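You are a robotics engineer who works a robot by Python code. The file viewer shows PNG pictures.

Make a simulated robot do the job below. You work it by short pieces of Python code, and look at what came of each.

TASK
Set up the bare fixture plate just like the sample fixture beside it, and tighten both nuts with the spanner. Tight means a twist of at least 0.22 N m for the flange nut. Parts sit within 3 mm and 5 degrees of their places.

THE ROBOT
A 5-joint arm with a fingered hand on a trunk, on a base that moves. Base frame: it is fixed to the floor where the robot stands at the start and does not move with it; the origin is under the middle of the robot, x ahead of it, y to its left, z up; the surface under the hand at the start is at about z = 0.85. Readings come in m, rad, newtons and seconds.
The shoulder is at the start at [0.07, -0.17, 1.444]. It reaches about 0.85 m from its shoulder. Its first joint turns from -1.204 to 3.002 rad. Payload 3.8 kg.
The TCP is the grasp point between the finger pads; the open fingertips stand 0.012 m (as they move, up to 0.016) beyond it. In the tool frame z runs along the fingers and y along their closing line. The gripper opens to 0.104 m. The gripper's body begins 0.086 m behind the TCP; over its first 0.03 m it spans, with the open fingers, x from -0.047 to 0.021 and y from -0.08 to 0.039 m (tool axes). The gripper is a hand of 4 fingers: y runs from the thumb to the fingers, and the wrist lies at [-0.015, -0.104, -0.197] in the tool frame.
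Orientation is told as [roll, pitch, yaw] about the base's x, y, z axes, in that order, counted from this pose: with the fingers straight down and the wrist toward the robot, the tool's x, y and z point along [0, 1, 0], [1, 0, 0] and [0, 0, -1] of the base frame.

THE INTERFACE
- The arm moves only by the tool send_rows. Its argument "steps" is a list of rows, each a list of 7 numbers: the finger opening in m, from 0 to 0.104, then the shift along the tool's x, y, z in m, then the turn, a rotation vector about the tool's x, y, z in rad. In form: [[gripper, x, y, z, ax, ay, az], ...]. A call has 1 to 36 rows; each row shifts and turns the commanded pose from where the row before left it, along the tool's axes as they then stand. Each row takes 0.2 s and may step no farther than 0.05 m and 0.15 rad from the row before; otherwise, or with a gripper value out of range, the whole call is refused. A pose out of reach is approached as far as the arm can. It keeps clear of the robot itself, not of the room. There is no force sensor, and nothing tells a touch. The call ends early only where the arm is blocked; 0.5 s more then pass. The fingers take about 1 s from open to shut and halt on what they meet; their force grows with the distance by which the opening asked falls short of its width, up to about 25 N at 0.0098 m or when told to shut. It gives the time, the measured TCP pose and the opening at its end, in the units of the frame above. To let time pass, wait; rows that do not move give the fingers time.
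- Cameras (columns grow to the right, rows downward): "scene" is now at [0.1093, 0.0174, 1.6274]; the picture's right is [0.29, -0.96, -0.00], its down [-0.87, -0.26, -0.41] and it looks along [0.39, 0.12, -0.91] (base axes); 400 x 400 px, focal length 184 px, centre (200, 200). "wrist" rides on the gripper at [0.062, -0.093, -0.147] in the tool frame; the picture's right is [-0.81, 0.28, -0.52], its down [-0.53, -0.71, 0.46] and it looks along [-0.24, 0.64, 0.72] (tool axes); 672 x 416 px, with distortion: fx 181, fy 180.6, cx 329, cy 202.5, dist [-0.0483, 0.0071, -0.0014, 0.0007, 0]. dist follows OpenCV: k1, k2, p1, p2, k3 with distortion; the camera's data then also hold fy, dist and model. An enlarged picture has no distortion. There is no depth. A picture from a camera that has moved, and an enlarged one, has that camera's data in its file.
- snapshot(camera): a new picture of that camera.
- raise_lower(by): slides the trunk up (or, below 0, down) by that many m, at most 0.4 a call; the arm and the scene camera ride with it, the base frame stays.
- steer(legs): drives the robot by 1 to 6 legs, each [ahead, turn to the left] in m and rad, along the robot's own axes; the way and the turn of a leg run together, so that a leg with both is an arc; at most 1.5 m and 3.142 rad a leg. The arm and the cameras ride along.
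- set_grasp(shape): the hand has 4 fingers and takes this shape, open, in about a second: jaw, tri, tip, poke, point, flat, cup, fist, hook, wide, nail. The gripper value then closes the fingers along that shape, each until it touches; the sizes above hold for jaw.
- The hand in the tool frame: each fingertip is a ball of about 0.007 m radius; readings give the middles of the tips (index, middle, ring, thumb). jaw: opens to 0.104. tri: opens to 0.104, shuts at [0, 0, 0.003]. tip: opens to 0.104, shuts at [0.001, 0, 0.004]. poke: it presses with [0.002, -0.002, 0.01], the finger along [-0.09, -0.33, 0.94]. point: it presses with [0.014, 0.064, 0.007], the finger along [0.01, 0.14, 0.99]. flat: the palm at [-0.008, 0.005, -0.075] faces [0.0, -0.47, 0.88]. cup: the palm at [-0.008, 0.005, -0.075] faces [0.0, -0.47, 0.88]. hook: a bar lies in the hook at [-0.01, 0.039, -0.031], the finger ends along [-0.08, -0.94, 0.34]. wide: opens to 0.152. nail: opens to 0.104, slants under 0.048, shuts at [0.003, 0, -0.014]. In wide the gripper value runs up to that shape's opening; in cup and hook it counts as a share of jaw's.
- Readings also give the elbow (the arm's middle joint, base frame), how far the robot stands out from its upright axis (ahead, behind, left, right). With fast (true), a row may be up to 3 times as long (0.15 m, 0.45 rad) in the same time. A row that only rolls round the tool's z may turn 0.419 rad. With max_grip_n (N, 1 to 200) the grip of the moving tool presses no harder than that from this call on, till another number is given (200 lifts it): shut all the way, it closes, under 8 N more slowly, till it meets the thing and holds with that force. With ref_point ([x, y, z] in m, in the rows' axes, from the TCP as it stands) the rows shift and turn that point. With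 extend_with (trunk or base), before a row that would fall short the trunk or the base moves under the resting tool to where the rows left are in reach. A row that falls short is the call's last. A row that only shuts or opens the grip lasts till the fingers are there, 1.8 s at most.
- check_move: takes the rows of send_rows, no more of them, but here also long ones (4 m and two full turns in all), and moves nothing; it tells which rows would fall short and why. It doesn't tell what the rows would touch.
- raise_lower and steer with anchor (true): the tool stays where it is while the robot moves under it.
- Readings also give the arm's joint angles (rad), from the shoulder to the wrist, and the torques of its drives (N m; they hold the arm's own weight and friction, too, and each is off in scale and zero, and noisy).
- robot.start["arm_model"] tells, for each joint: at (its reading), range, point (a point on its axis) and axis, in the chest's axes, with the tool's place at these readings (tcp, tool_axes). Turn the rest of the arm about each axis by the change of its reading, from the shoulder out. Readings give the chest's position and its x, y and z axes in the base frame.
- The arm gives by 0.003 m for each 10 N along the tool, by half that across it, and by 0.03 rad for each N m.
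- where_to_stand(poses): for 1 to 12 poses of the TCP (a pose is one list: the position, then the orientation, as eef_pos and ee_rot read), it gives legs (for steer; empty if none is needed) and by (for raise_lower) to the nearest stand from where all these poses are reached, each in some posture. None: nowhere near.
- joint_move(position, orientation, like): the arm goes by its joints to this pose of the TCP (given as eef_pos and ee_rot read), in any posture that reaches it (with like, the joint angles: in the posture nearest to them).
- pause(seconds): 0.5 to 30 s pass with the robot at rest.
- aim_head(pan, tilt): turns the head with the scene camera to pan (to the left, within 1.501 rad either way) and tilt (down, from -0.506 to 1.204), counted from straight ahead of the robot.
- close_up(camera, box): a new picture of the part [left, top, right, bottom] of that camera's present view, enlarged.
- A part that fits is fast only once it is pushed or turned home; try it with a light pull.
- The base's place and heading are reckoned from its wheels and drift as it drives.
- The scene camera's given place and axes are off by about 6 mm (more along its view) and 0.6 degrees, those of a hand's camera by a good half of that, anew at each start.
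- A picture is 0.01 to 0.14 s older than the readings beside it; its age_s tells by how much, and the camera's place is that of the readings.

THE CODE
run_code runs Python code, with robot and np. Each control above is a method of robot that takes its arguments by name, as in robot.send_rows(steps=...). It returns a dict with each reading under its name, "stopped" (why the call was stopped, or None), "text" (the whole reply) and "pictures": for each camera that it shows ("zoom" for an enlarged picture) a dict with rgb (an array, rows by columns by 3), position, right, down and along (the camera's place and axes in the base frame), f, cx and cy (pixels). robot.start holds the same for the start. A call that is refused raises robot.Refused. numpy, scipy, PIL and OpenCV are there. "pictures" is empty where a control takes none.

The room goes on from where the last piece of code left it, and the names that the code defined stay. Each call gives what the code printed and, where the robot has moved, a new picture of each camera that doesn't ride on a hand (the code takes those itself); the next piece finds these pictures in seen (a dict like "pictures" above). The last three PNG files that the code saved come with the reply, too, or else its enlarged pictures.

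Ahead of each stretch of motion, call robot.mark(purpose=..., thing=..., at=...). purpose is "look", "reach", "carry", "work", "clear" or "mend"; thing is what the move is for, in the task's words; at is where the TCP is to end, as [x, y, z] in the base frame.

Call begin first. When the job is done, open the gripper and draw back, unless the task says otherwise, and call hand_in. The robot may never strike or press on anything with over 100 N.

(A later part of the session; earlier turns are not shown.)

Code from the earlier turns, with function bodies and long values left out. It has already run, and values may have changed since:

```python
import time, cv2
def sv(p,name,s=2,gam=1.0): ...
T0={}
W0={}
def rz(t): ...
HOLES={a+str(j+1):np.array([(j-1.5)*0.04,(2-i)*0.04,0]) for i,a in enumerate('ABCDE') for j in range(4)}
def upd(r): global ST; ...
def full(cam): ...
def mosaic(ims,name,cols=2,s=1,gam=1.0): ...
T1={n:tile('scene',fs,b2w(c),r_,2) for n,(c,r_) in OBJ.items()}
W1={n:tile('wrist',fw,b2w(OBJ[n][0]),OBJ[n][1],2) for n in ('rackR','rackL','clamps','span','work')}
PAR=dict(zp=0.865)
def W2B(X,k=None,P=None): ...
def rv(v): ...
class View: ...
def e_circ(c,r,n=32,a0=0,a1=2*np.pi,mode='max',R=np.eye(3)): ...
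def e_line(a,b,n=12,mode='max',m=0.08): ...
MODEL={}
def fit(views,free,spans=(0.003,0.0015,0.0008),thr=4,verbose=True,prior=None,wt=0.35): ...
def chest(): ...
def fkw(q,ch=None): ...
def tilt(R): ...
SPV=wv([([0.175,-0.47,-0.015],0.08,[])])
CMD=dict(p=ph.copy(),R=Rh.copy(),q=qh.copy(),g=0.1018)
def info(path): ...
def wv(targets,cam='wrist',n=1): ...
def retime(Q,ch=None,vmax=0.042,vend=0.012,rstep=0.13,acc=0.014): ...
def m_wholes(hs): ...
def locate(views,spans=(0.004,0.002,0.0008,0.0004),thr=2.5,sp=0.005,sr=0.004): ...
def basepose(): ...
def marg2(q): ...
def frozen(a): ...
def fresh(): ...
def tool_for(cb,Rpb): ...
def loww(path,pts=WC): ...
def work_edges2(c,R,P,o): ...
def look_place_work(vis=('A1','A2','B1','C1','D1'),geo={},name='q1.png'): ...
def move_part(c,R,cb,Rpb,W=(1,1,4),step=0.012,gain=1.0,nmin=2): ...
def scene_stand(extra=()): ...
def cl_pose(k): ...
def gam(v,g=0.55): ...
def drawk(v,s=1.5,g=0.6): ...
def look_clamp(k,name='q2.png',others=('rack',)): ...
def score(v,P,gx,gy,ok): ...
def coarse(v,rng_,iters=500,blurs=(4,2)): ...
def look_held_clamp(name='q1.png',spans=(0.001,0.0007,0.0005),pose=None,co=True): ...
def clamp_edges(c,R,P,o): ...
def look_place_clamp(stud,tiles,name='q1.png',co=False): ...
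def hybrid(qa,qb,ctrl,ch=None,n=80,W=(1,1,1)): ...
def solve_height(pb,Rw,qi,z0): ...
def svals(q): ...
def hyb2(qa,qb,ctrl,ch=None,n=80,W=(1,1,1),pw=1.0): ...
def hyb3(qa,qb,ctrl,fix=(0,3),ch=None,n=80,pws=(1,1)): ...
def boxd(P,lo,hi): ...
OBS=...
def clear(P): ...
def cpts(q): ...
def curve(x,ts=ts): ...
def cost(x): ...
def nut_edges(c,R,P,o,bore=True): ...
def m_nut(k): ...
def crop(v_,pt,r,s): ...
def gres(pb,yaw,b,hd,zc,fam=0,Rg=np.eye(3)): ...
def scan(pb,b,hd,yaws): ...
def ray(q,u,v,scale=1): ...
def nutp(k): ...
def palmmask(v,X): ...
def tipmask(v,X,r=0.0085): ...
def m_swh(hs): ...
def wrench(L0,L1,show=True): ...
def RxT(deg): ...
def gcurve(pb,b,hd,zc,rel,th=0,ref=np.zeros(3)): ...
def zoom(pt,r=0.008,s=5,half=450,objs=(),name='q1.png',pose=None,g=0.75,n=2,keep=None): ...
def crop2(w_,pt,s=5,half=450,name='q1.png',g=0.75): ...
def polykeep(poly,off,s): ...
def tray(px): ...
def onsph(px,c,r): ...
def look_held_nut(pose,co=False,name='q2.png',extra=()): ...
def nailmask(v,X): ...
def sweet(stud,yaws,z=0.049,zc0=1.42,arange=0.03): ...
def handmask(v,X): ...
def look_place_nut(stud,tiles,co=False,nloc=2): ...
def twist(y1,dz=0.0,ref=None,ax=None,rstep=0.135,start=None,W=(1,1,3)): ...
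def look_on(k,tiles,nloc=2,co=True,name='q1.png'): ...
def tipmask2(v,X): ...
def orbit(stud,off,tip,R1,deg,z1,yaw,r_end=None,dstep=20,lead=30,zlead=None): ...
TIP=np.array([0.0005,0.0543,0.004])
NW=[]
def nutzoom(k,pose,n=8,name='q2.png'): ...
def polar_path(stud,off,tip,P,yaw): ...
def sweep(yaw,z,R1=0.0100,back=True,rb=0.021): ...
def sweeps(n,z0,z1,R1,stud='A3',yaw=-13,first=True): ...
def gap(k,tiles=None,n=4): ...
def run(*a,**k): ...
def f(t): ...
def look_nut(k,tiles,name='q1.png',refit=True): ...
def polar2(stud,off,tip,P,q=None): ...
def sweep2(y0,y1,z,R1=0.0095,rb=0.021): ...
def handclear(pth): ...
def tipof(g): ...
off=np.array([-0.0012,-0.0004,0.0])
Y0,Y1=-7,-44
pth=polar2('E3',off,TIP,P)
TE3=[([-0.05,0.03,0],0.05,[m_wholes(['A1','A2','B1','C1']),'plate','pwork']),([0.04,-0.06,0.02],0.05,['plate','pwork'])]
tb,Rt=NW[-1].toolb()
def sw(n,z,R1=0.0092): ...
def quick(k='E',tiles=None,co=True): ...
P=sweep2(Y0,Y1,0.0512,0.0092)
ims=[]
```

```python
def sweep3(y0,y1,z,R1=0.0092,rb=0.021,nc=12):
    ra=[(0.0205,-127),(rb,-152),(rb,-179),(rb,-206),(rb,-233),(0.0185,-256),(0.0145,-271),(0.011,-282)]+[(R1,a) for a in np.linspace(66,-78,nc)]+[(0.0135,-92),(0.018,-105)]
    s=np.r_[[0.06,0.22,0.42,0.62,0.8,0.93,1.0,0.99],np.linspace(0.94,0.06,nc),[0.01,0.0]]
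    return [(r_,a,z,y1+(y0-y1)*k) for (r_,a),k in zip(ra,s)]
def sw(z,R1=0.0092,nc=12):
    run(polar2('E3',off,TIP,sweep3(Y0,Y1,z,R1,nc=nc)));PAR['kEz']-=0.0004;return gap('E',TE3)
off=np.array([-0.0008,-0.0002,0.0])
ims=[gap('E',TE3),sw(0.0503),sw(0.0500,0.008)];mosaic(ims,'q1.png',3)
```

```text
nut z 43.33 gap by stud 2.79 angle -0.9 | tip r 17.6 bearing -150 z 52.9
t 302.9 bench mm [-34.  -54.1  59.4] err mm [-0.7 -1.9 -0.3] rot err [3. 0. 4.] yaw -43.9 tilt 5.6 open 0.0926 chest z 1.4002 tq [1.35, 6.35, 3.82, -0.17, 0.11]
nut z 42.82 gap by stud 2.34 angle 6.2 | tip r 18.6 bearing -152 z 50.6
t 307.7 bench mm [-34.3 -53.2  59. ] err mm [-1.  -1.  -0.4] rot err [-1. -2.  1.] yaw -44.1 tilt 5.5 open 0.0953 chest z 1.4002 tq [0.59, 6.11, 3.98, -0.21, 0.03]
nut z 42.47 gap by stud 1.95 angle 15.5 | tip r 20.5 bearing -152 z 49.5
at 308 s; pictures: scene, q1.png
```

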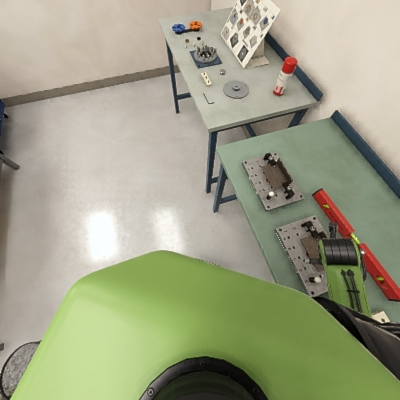

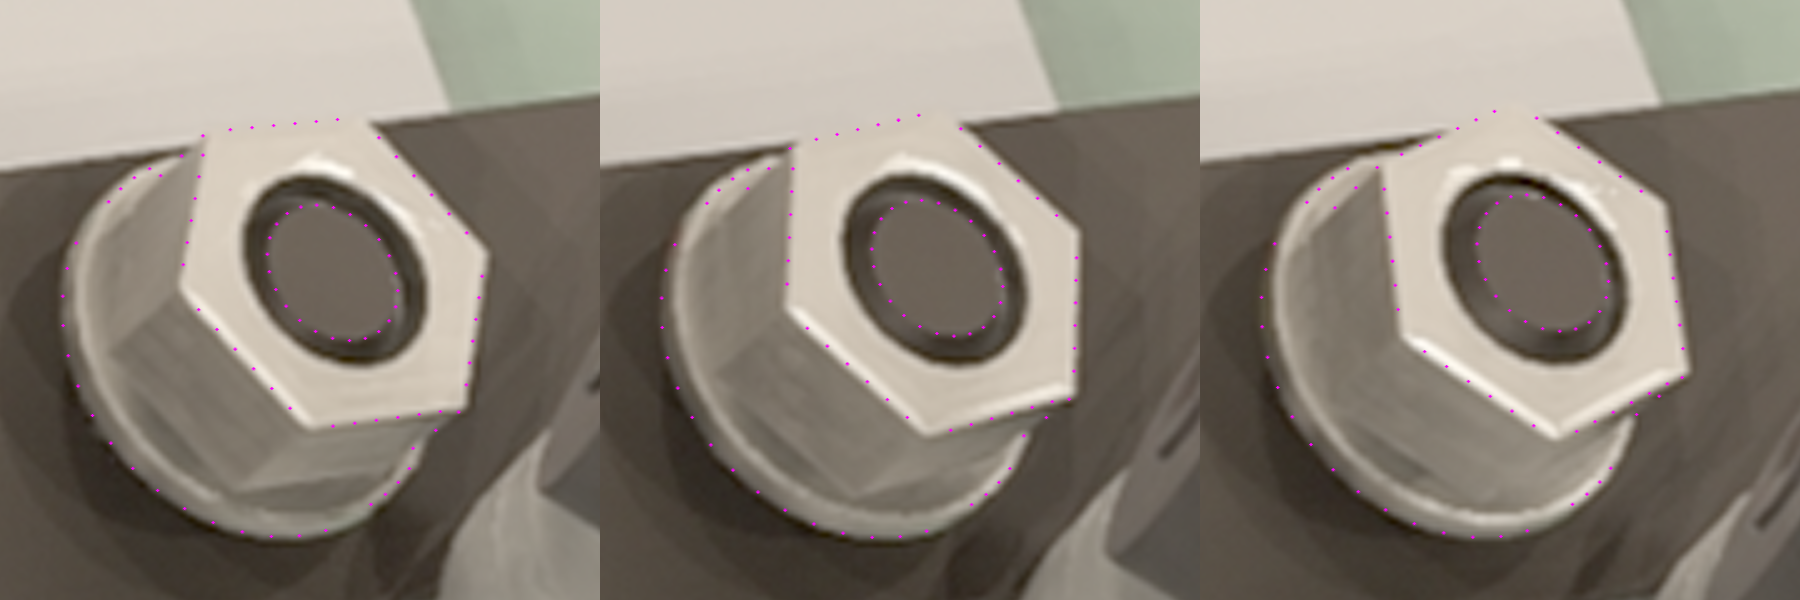

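```python
P=[]
for z in (0.0498,0.0496,0.0495): P+=sweep3(Y0,Y1,z,0.0088)
run(polar2('E3',off,TIP,P));PAR['kEz']-=0.0012;ims=[gap('E',TE3)]
ims.append(sw(0.0494,0.0088));mosaic(ims,'q1.png',2)
```

```text
t 321.8 bench mm [-33.9 -53.9  58.4] err mm [-0.6 -1.7 -0.5] rot err [-1.  2.  1.] yaw -44.0 tilt 5.7 open 0.0954 chest z 1.4002 tq [0.69, 6.38, 4.07, -0.2, 0.06]
nut z 41.48 gap by stud 1.02 angle 21.9 | tip r 19.9 bearing -154 z 49.4
t 326.8 bench mm [-34.3 -52.2  58.4] err mm [-1.   0.  -0.4] rot err [-2.  1.  2.] yaw -44.0 tilt 5.6 open 0.0948 chest z 1.4002 tq [0.95, 6.41, 3.77, -0.12, 0.01]
nut z 41.32 gap by stud 0.88 angle 18.1 | tip r 19.1 bearing -149 z 49.8
at 327 s; pictures: scene, q1.png
```

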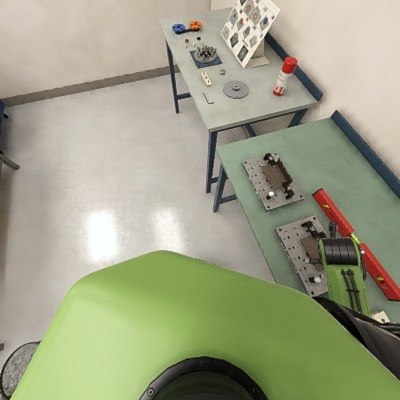

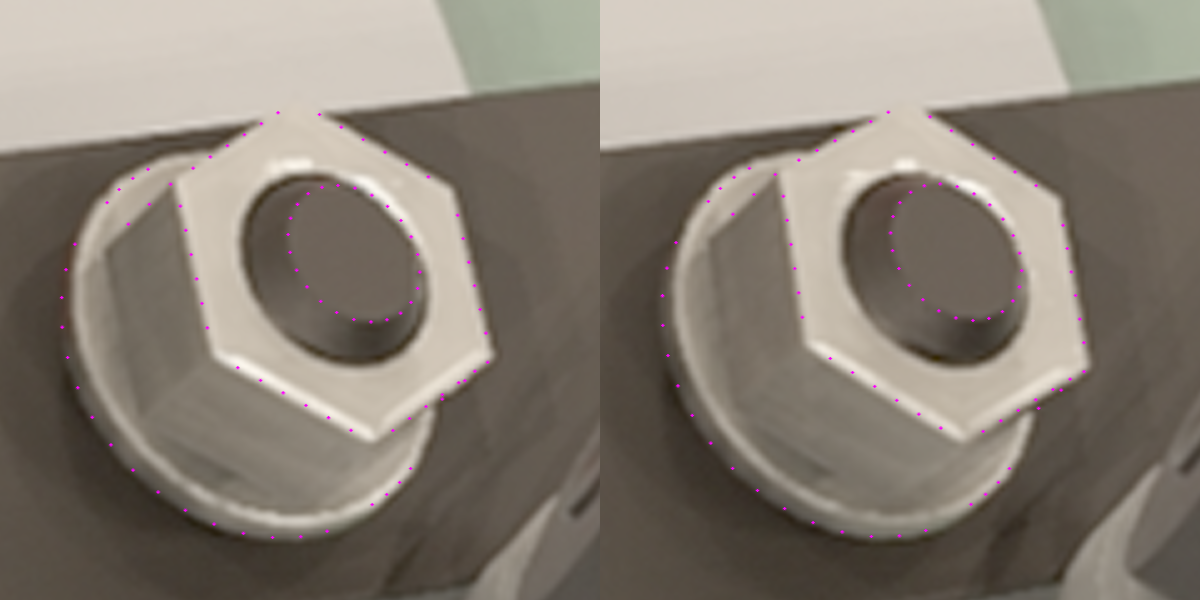

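```python
ims=[sw(0.0489,0.008),sw(0.0489,0.008)];mosaic(ims,'q1.png',2)
```

```text
t 331.7 bench mm [-32.6 -53.9  57.4] err mm [ 0.7 -1.7 -0.9] rot err [-4.  2.  2.] yaw -44.0 tilt 5.7 open 0.0925 chest z 1.4001 tq [0.67, 6.34, 4.11, -0.23, 0.04]
nut z 40.80 gap by stud 0.44 angle 8.1 | tip r 20.6 bearing -165 z 47.5
t 336.6 bench mm [-32.2 -53.1  58.3] err mm [ 1.1 -0.8 -0. ] rot err [1. 0. 2.] yaw -44.0 tilt 5.7 open 0.0956 chest z 1.4002 tq [0.74, 7.17, 4.05, -0.2, 0.08]
nut z 40.48 gap by stud 0.07 angle 11.9 | tip r 19.7 bearing -161 z 48.1
at 337 s; pictures: scene, q1.png
```

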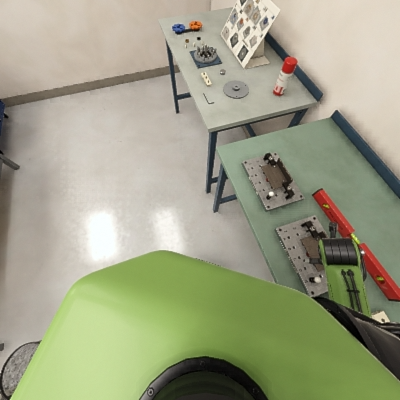

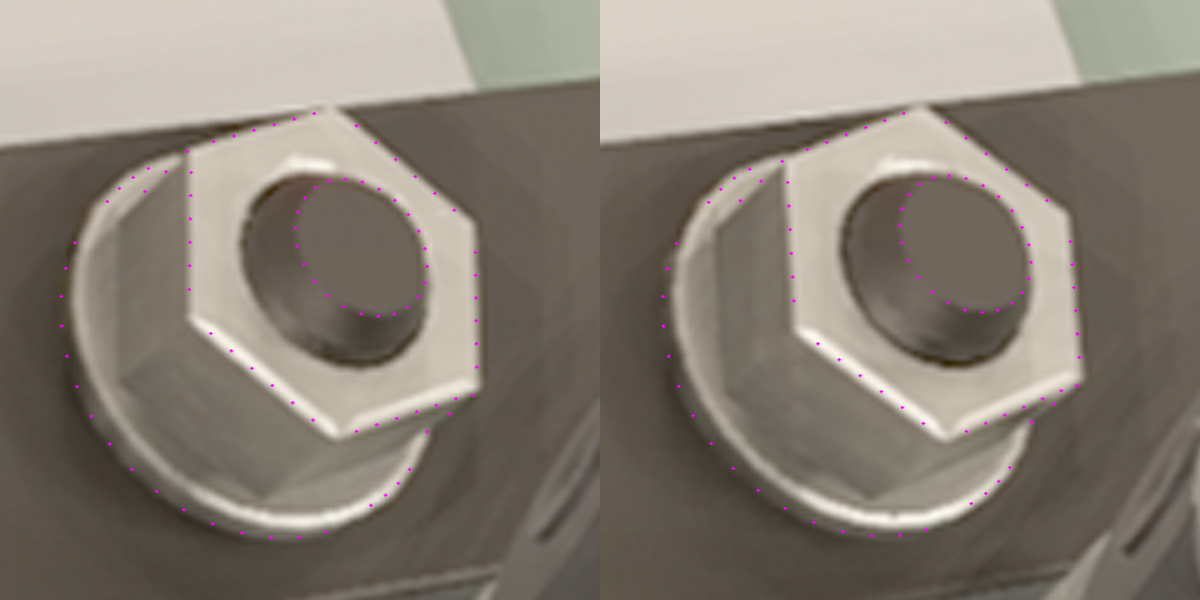

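```python
PAR['kEz']+=0.0003
sv(sw(0.0489,0.008),'q1.png',1.2)
```

```text
t 341.5 bench mm [-32.3 -53.   59.2] err mm [ 1.  -0.8  0.9] rot err [-0.  2.  4.] yaw -43.9 tilt 5.8 open 0.0956 chest z 1.4002 tq [1.02, 6.52, 3.59, -0.16, 0.01]
nut z 40.12 gap by stud -0.36 angle 26.3 | tip r 19.9 bearing -164 z 49.3
at 341 s; pictures: scene, q1.png
```

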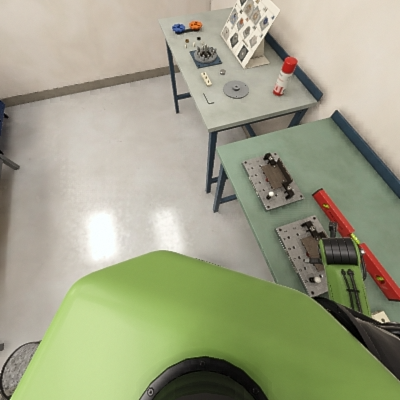

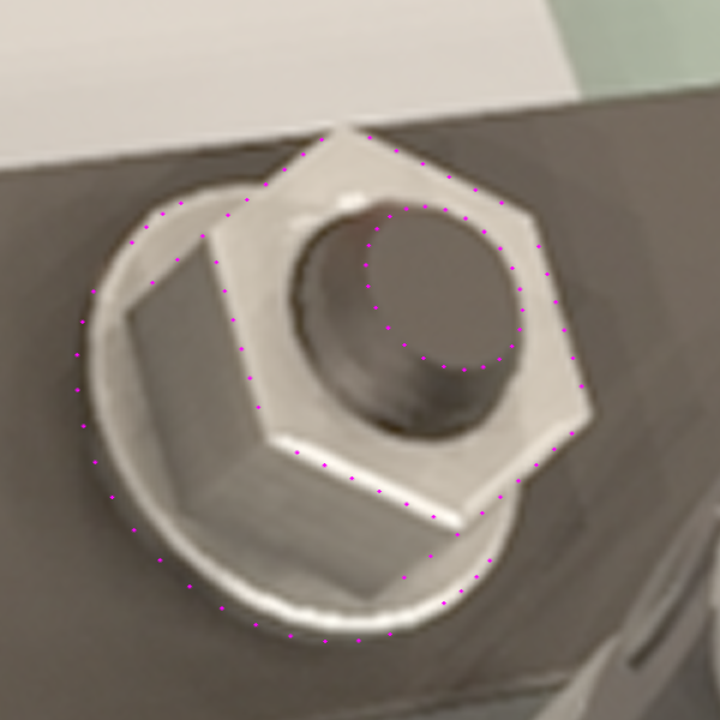

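```python
PAR['kEz']+=0.0003
sv(sw(0.0489,0.008),'q1.png',1.2)
```

```text
t 346.4 bench mm [-32.4 -52.2  58.2] err mm [ 0.9 -0.  -0.2] rot err [ 2. -1.  5.] yaw -43.8 tilt 5.6 open 0.0956 chest z 1.4002 tq [0.85, 6.35, 3.78, -0.1, 0.02]
nut z 40.07 gap by stud -0.34 angle 2.8 | tip r 18.8 bearing -154 z 49.8
at 346 s; pictures: scene, q1.png
```

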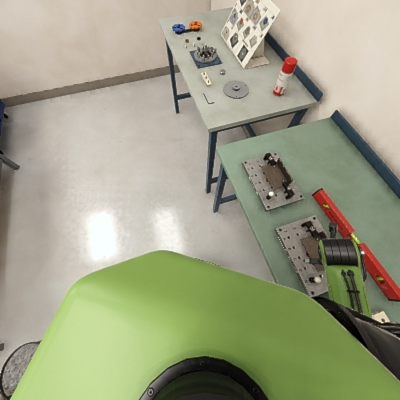

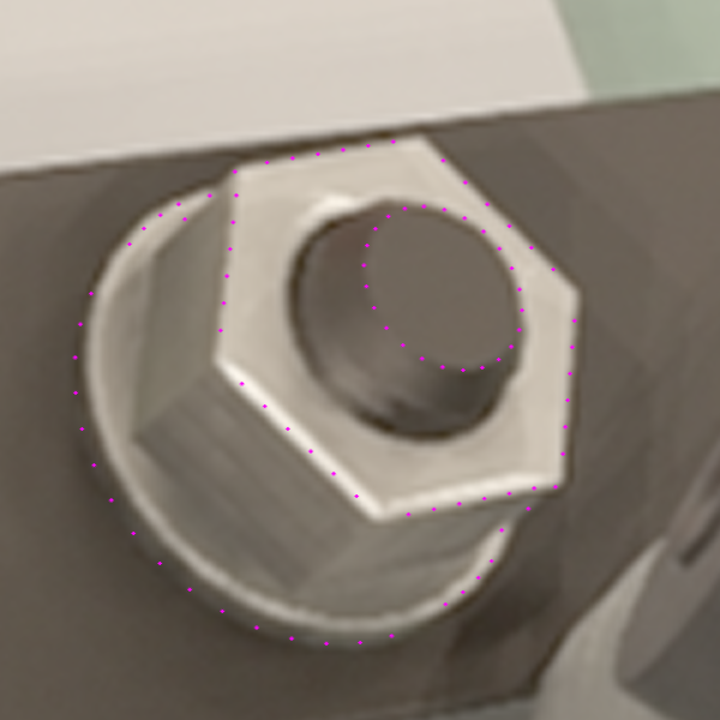

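```python
def handclear(pth):
    out=[]
    for p,R,q in pth:
        th=W2B(p+np.array([[0,-0.056,0.007],[0,-0.058,-0.015]])@R.T);ix=W2B(p+np.array([[0,0.054,0.004],[0,0.05,-0.008],[0,0.046,-0.02]])@R.T);cf=W2B(p+np.array([[-0.009,0.022,-0.035],[-0.009,0.0,-0.03],[-0.026,0.02,-0.04],[-0.026,0.0,-0.038]])@R.T)
        out.append([clear(th)-0.011,th[0,2]-0.008,boxd(ix,*OBS[2]).min()-0.009,clear(cf)-0.011,tilt(R)*1e-3,marg2(q)*0.1])
    return np.array(out).T
for y0,y1 in [(55,20),(48,12),(40,5)]:
    q=gres(HOLES['A3']+[-0.04,-0.03,0.055],y1,basepose()[0],basepose()[1],chest()[0][2])[0]
    pth=polar2('A3',off,TIP,sweep3(y0,y1,0.049,0.008),q);print((handclear(pth)*1e3).round(0).astype(int));print(pth[0][2].round(2),pth[6][2].round(2))
```

```text
[[37 35 31 27 24 18 10  6  5  6  7  9 10 11 13 16 18 22 25 29 31 33]
 [40 38 34 30 27 24 21 21 22 24 25 27 28 30 31 33 34 36 38 40 40 41]
 [14 20 26 31 35 35 31 28 25 24 23 22 20 18 16 14 12 10  9  9  6  7]
 [42 41 39 38 36 34 33 33 33 32 32 31 31 31 31 31 32 33 34 36 37 39]
 [ 1  0  2  5  7  9 11 11 10  9  8  7  6  5  4  3  2  1  0  1  2  2]
 [35 34 35 36 38 40 42 43 43 43 42 42 42 42 41 41 40 40 39 39 38 37]]
[-0.43  0.53  2.16 -1.25  0.92] [-0.53  0.59  2.09 -0.81  0.57]
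[[42 40 36 32 29 25 17 14 12 14 15 16 17 19 20 23 26 29 32 36 38 41]
 [45 43 39 35 32 28 26 26 26 28 30 31 33 34 36 37 39 41 43 45 45 46]
 [16 23 28 32 36 35 32 28 25 24 23 21 19 17 15 13 11 10  9  9  7  9]
 [44 43 41 40 38 37 36 34 33 32 32 31 31 31 32 33 34 35 36 37 39 42]
 [ 4  3  1  2  4  7  8  8  8  6  5  4  3  2  1  0  1  2  3  4  5  5]
 [35 34 34 35 36 38 40 41 41 41 41 41 41 41 41 40 40 40 39 39 38 37]]
[-0.38  0.48  2.16 -1.36  0.98] [-0.48  0.54  2.11 -0.95  0.6 ]
[[47 45 42 38 33 30 25 22 20 21 22 23 24 25 27 29 31 34 37 41 43 47]
 [50 47 44 40 36 33 31 31 31 33 34 36 37 39 40 42 44 45 47 49 50 50]
 [18 25 30 34 37 35 32 28 24 23 22 20 18 16 14 12 10  9  9 10  9 11]
 [46 45 44 42 40 39 36 34 33 32 32 32 32 32 33 33 34 36 37 38 41 44]
 [ 7  6  4  1  1  3  5  5  4  3  2  1  0  1  1  2  3  5  6  7  7  7]
 [35 34 34 34 36 38 39 40 40 40 40 40 41 41 40 40 40 40 39 39 38 37]]
[-0.34  0.45  2.16 -1.45  1.05] [-0.43  0.5   2.12 -1.07  0.65]
at 346 s; pictures: none, as the robot has not moved
```

```python
Y0,Y1=38,2;off=np.array([-0.0006,0.0,0.0])
P=sweep3(Y0,Y1,0.049,0.008);q=gres(HOLES['A3']+[-0.04,-0.03,0.055],Y1,basepose()[0],basepose()[1],chest()[0][2])[0]
sp=polar2('A3',off,TIP,P,q);qb=sp[4][2];qa=CMD['q'];pa,pb_=fkw(qa)[0],fkw(qb)[0]
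Q=hyb2(qa,qb,[pa+[0,0,0.035],pb_+[0,0,0.035]]);hop=retime(Q,vend=0.02);info(hop);print((handclear(hop)*1e3).round(0).astype(int));print([int(clear(W2B(o[0]+o[1]@TIP)[None])*1e3-8) for o in hop])
robot.mark(purpose='work',thing='first flange nut',at=[float(v) for v in sp[-1][0]])
run(hop)
TA4=[([-0.05,0.06,0],0.045,[m_wholes(['A1','A2','B1']),'plate','pwork']),([0.05,0.24,0.0],0.05,['splate',m_swh(['E2','E4'])])]
sv(full('wrist'),'q2.png',2,0.8)
```

```text
rows 14 margin 0.09 maxtilt 6.8 end [-0.0453  0.0598  0.0528] yaw 30.7 tilt 0.2 q [-0.41  0.46  2.16 -1.2   0.73]
[[35 39 45 52 58 62 64 64 62 59 52 45 39 35]
 [52 56 61 66 71 73 73 71 68 61 54 47 42 38]
 [33 29 23 17 17 18 18 19 20 21 26 31 35 37]
 [34 38 44 52 60 64 64 63 62 60 54 48 44 41]
 [ 6  6  6  6  6  7  7  7  6  5  3  2  1  0]
 [ 9 11 14 17 22 25 26 26 28 30 32 33 35 36]]
[1, 1, 4, 13, 17, 18, 18, 19, 20, 14, 6, 5, 6, 7]
t 349.7 bench mm [-44.9  59.6  54.1] err mm [ 0.4 -0.2  1.2] rot err [-0. -0.  1.] yaw 30.8 tilt 0.2 open 0.0956 chest z 1.4002 tq [0.32, 5.92, 4.66, 0.58, 0.13]
at 350 s; pictures: scene, q2.png
```

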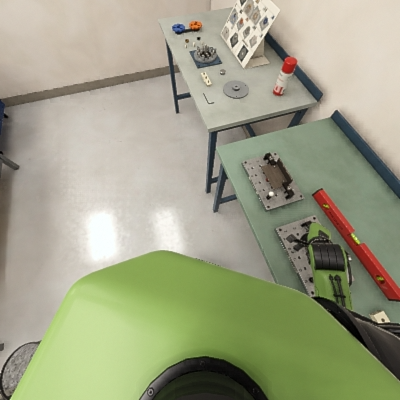

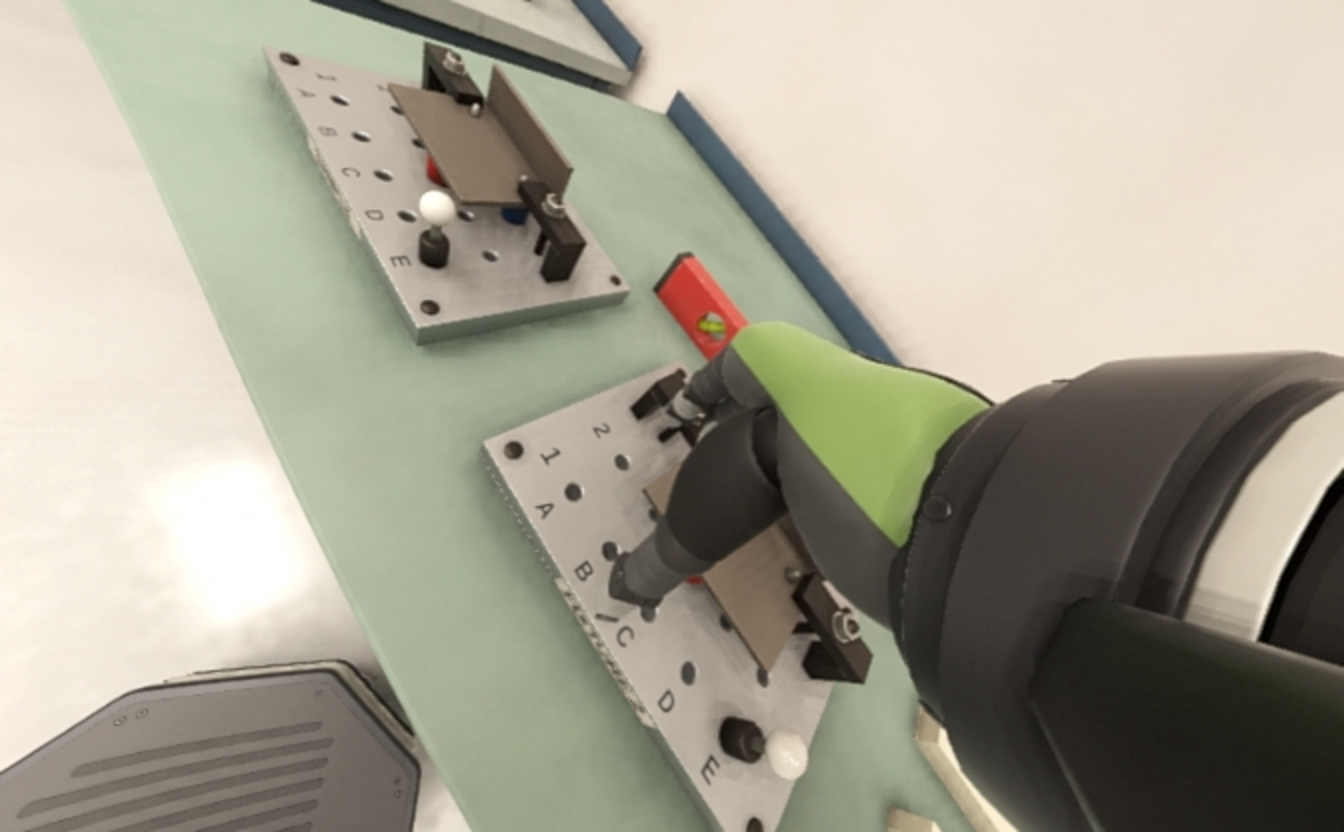

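```python
vs=wv(TA4)
for v_ in vs: v_.keep=handmask
locate(vs);tb,Rt=vs[0].toolb();o_=tb-W2B(CMD['p']);off=np.array([0.6*o_[0]-0.0002,0.6*o_[1],0.5*o_[2]]);print(off)
run(polar2('A3',off,TIP,sweep3(Y0,Y1,0.0489,0.008)[5:]));PAR['kAz']=0.0403
sv(gap('A',TA4),'q1.png',1.2);tb,Rt=NW[-1].toolb();print('vision - aim',((tb-W2B(CMD['p']))*1e3).round(2))
```

```text
med [0.61, 0.58] tool by vision [-46.21  59.46  53.33] -reading [-1.3  -0.13 -0.74] -cmd [-0.98 -0.5   0.7 ]
[-0.0008 -0.0003  0.0004]
t 353.7 bench mm [-35.7  55.6  59.7] err mm [ 0.3 -1.2  0.1] rot err [-2. -3.  1.] yaw 5.2 tilt 8.2 open 0.0956 chest z 1.4002 tq [1.9, 5.52, 4.42, 0.26, 0.01]
nut z 40.22 gap by stud -0.31 angle 24.0 | tip r 19.2 bearing -105 z 48.5
vision - aim [-0.69 -0.53 -0.51]
at 354 s; pictures: scene, q1.png
```

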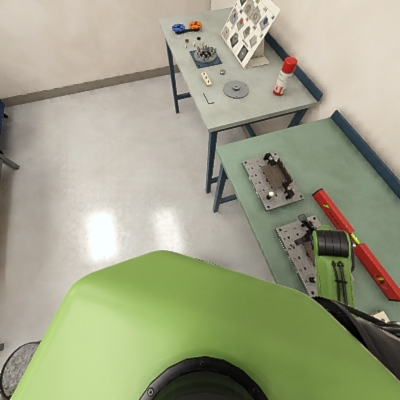

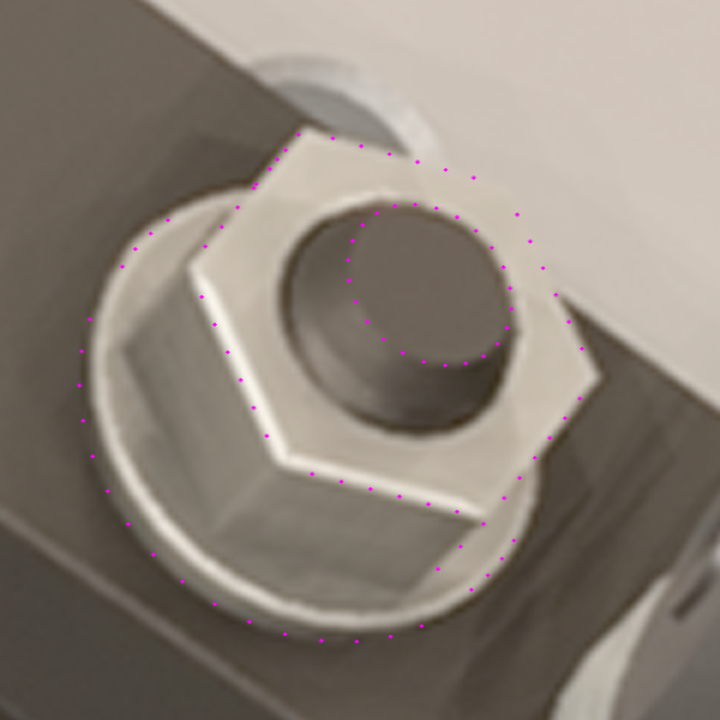

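```python
run(polar2('A3',off,TIP,sweep3(Y0,Y1,0.0492,0.008)))
sv(gap('A',TA4),'q1.png',1.2)
```

```text
t 358.6 bench mm [-37.5  56.5  60.2] err mm [-1.5 -0.3  0.3] rot err [-2. -3.  1.] yaw 5.1 tilt 8.2 open 0.0956 chest z 1.4002 tq [1.73, 5.51, 4.85, 0.39, 0.11]
nut z 40.19 gap by stud -0.52 angle 23.5 | tip r 19.9 bearing -103 z 49.7
at 359 s; pictures: scene, q1.png
```

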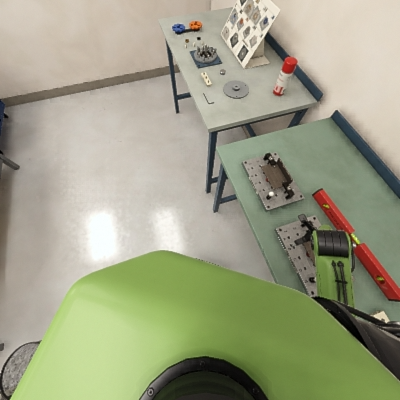

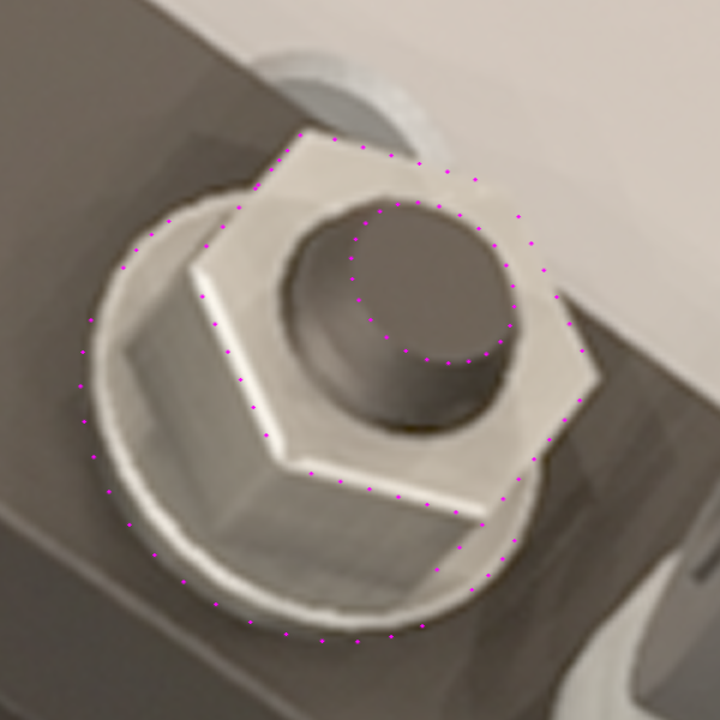

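```python
run(polar2('A3',off,TIP,sweep3(Y0,Y1,0.0489,0.008)))
sv(gap('A',TA4),'q1.png',1.2)
```

```text
t 363.4 bench mm [-35.4  56.4  59.2] err mm [ 0.6 -0.4 -0.4] rot err [-0.  1.  2.] yaw 5.2 tilt 8.5 open 0.0935 chest z 1.4002 tq [0.86, 5.56, 4.01, 0.06, 0.1]
nut z 40.10 gap by stud -0.43 angle 22.4 | tip r 17.8 bearing -116 z 48.3
at 363 s; pictures: scene, q1.png
```

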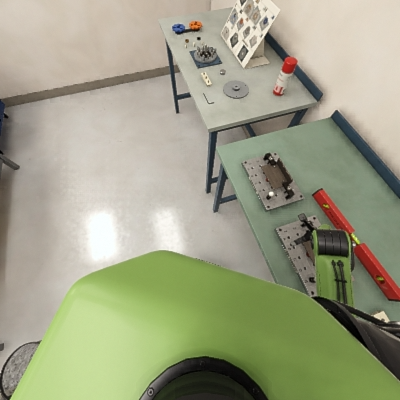

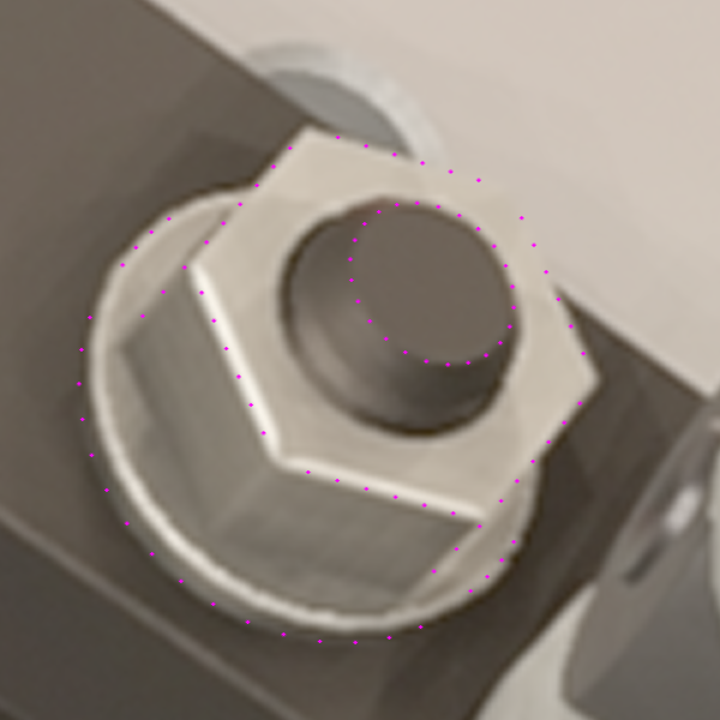

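```python
def desc(x): 
    if isinstance(x,(list,tuple)): return [desc(i) for i in x]
    return (type(x).__name__,getattr(x,'cam',None),getattr(x,'stand',None),getattr(x,'pose',None),list(x.keys())[:6] if isinstance(x,dict) else None)
print(desc(SPV),desc(W0['span']),desc(W1['span']),desc(T0['span']),desc(T1['span']))
L=(list(SPV) if isinstance(SPV,(list,tuple)) else [SPV])+[W0['span'],W1['span'],T0['span'],T1['span']]
mosaic([(x.p if hasattr(x,'p') else x) for x in L],'q1.png',3,gam=0.9)
```

```text
[('View', 'wrist', 1, 'w4', None)] ('dict', None, None, None, ['position', 'right', 'down', 'along', 'f', 'cx']) ('dict', None, None, None, ['position', 'right', 'down', 'along', 'f', 'cx']) ('dict', None, None, None, ['position', 'right', 'down', 'along', 'f', 'cx']) ('dict', None, None, None, ['position', 'right', 'down', 'along', 'f', 'cx'])
at 363 s; pictures: none, as the robot has not moved
```

View /workdir/runs/start0/q1.png

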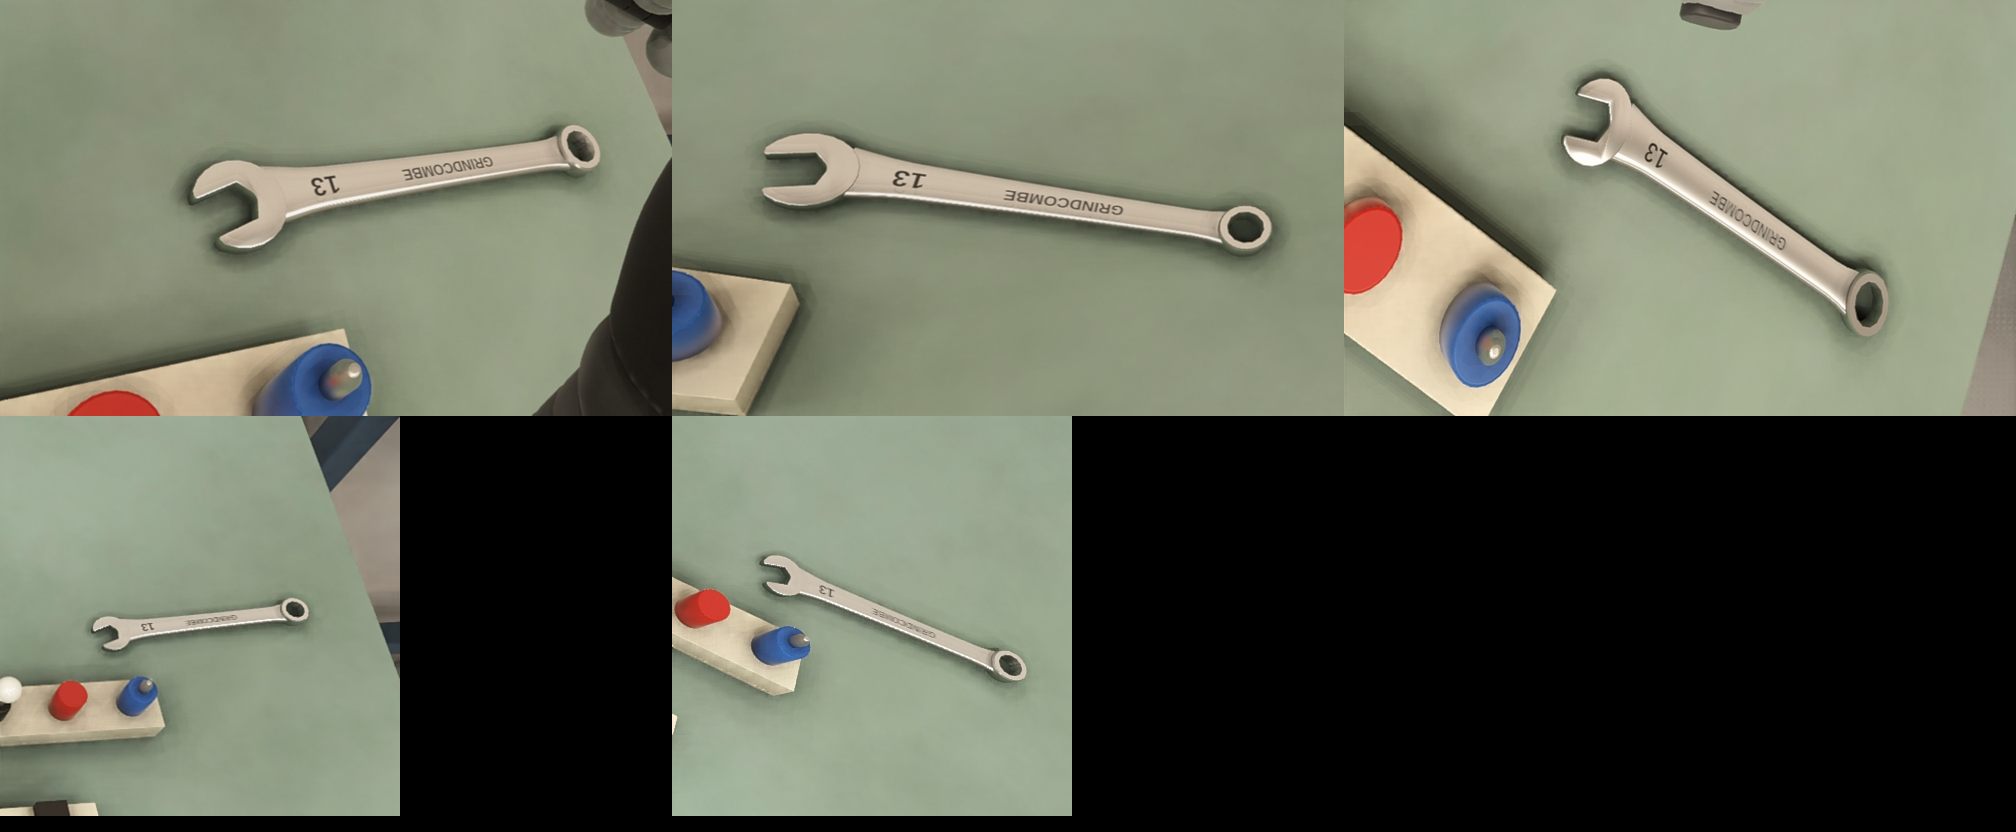

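```python
SV=[SPV[0],View(W0['span'],'wrist',0,'w0',[]),View(W1['span'],'wrist',1,'w1',[])]
def plan(v,z,c,hw,hh,ppm=8000):
    q=v.pb();uu,vv=np.meshgrid(np.arange(-hw,hw,1/ppm),np.arange(-hh,hh,1/ppm));X=np.stack([c[0]-vv,c[1]-uu,np.full_like(uu,z)],-1)
    cc=(X-q['position'])@np.stack([q['right'],q['down'],q['along']],1);m=np.stack([q['f']*cc[...,0]/cc[...,2]+q['cx']-.5,q['f']*cc[...,1]/cc[...,2]+q['cy']-.5],-1).astype(np.float32)
    return cv2.remap(np.asarray(q['rgb'],np.float32),m[...,0],m[...,1],cv2.INTER_CUBIC)
ims=[plan(v,-0.015,(0.175,-0.485),0.1,0.025) for v in SV];mosaic(ims,'q1.png',1)
for v in SV: print(v.pb()['position'])
```

```text
[ 0.0545 -0.2921  0.2534]
[-0.0238 -0.5436  0.4332]
[ 0.124  -0.2805  0.4329]
at 363 s; pictures: q1.png
```

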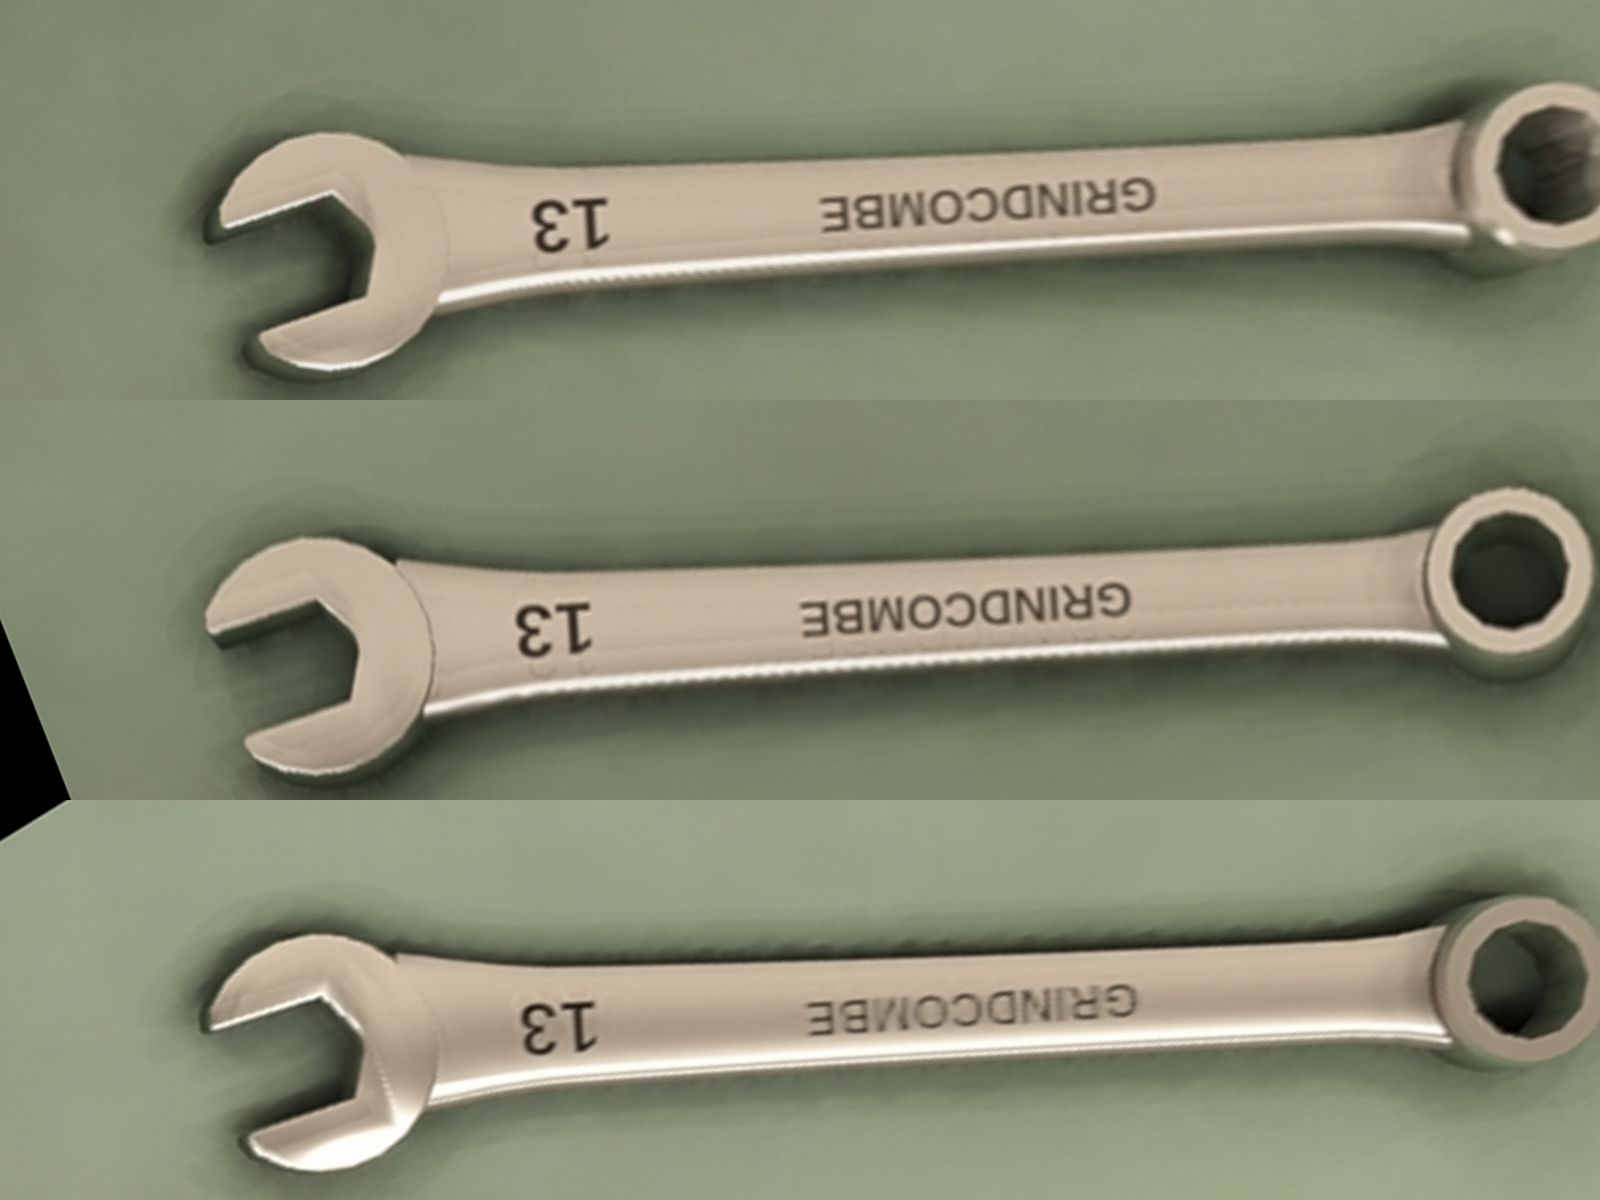

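```python
print(ST['stands out'])
# spanner frame: origin at the jaw's middle (where the nut's axis goes), on the mid-plane; x toward the ring, z up
PAR.update(jW=0.0068,jA=np.radians(14),jT=0.0028,jR=0.0148,jC=0.002,jD=0.0078,jL=0.152,jr=0.0104,jt=0.0045,jh=0.0068,jh2=0.0062,jTip=0.0105)
def span_edges(c,R,P,o,parts='jhr'):
    T=lambda *a:c+R@np.array(a);oc=frozen(R.T@(o-c));E=[];W_,A,Z=P['jW'],P['jA'],P['jT'];Rj=R@rz(A);J=lambda *a:c+Rj@np.array(a);oj=rz(-0.25)@oc
    if 'j' in parts:
        D=P['jD'];x1=D-W_*np.tan(np.pi/6)
        for s in(1,-1):
            far=s*oj[1]<W_   # this jaw's inner face shows
            E.append(e_line(J(-P['jTip'],s*W_,Z),J(x1,s*W_,Z),14,'near' if far else 'max',0.06))
            E.append(e_line(J(x1,s*W_,Z),J(D,0,Z),6,'near',0.15))
        for a0,a1 in((0.75,2.2),(-2.2,-0.75)): E.append(e_circ(T(P['jC'],0,Z),P['jR'],14,a0+0.15,a1+0.15,'near',R))
    if 'h' in parts:
        for s in(1,-1): E.append(e_line(T(0.032,s*P['jh'],0),T(0.128,s*P['jh2'],0),30,'near',0.0))
    if 'r' in parts:
        E.append(e_circ(T(P['jL'],0,P['jt']),P['jr'],24,mode='near',R=R));E.append(e_circ(T(P['jL'],0,P['jt']),0.0073,16,mode='max',R=R))
    return E
def sp_pose(P=None):
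    P=P or PAR;return np.array([P['ju'],P['jv'],P['jz']]),rz(P['ja'])@rv([0,P['jp'],0])
MODEL['span']=lambda P,o:span_edges(*sp_pose(P),P,o)
PAR.update(ju=0.1685,jv=-0.4235,jz=-0.0172,ja=np.radians(-86.1),jp=-0.0115)
for v in SV: v.objs=['span'];v.keep=None;gam(v,0.8)
fr=dict(ju=.003,jv=.003,ja=.02,jL=.003)
for v in SV[1:]: fr.update({f'n{v.pose}_{k}':0.002 for k in range(2)})
coarse(SV[0],dict(ju=.0015,jv=.0015,ja=.01),iters=600)
fit(SV,fr,(0.003,0.0015),thr=2.5)
fr.update(jW=.0005,jA=.05,jR=.001,jC=.002,jD=.0002,jr=.001,jh=.001,jh2=.001,jt=.001)
fit(SV,fr,(0.0012,0.0008,0.0005),thr=2.5)
mosaic([drawk(v,2.3,1)[150:850] for v in SV[:2]],'q1.png',1)
```

```text
[0.405, 0.272, 0.309, 0.382]
views [(157, 1.84), (158, 2.09), (159, 2.07)]
ju=168.29(0.03)  jv=-424.22(0.06)  ja=-1491.11(0.30)  jL=152.83(0.08)
views [(150, 1.14), (142, 0.75), (152, 1.36)]
ju=168.26(0.04)  jv=-425.19(0.15)  ja=-1489.65(0.41)  jL=151.52(0.19)  jW=6.69(0.03)  jA=256.99(6.92)  jR=14.77(0.03)  jC=0.78(0.15)  jD=7.07(0.14)  jr=10.15(0.07)  jh=6.05(0.07)  jh2=6.26(0.06)  jt=4.49(0.17)
at 363 s; pictures: q1.png
```

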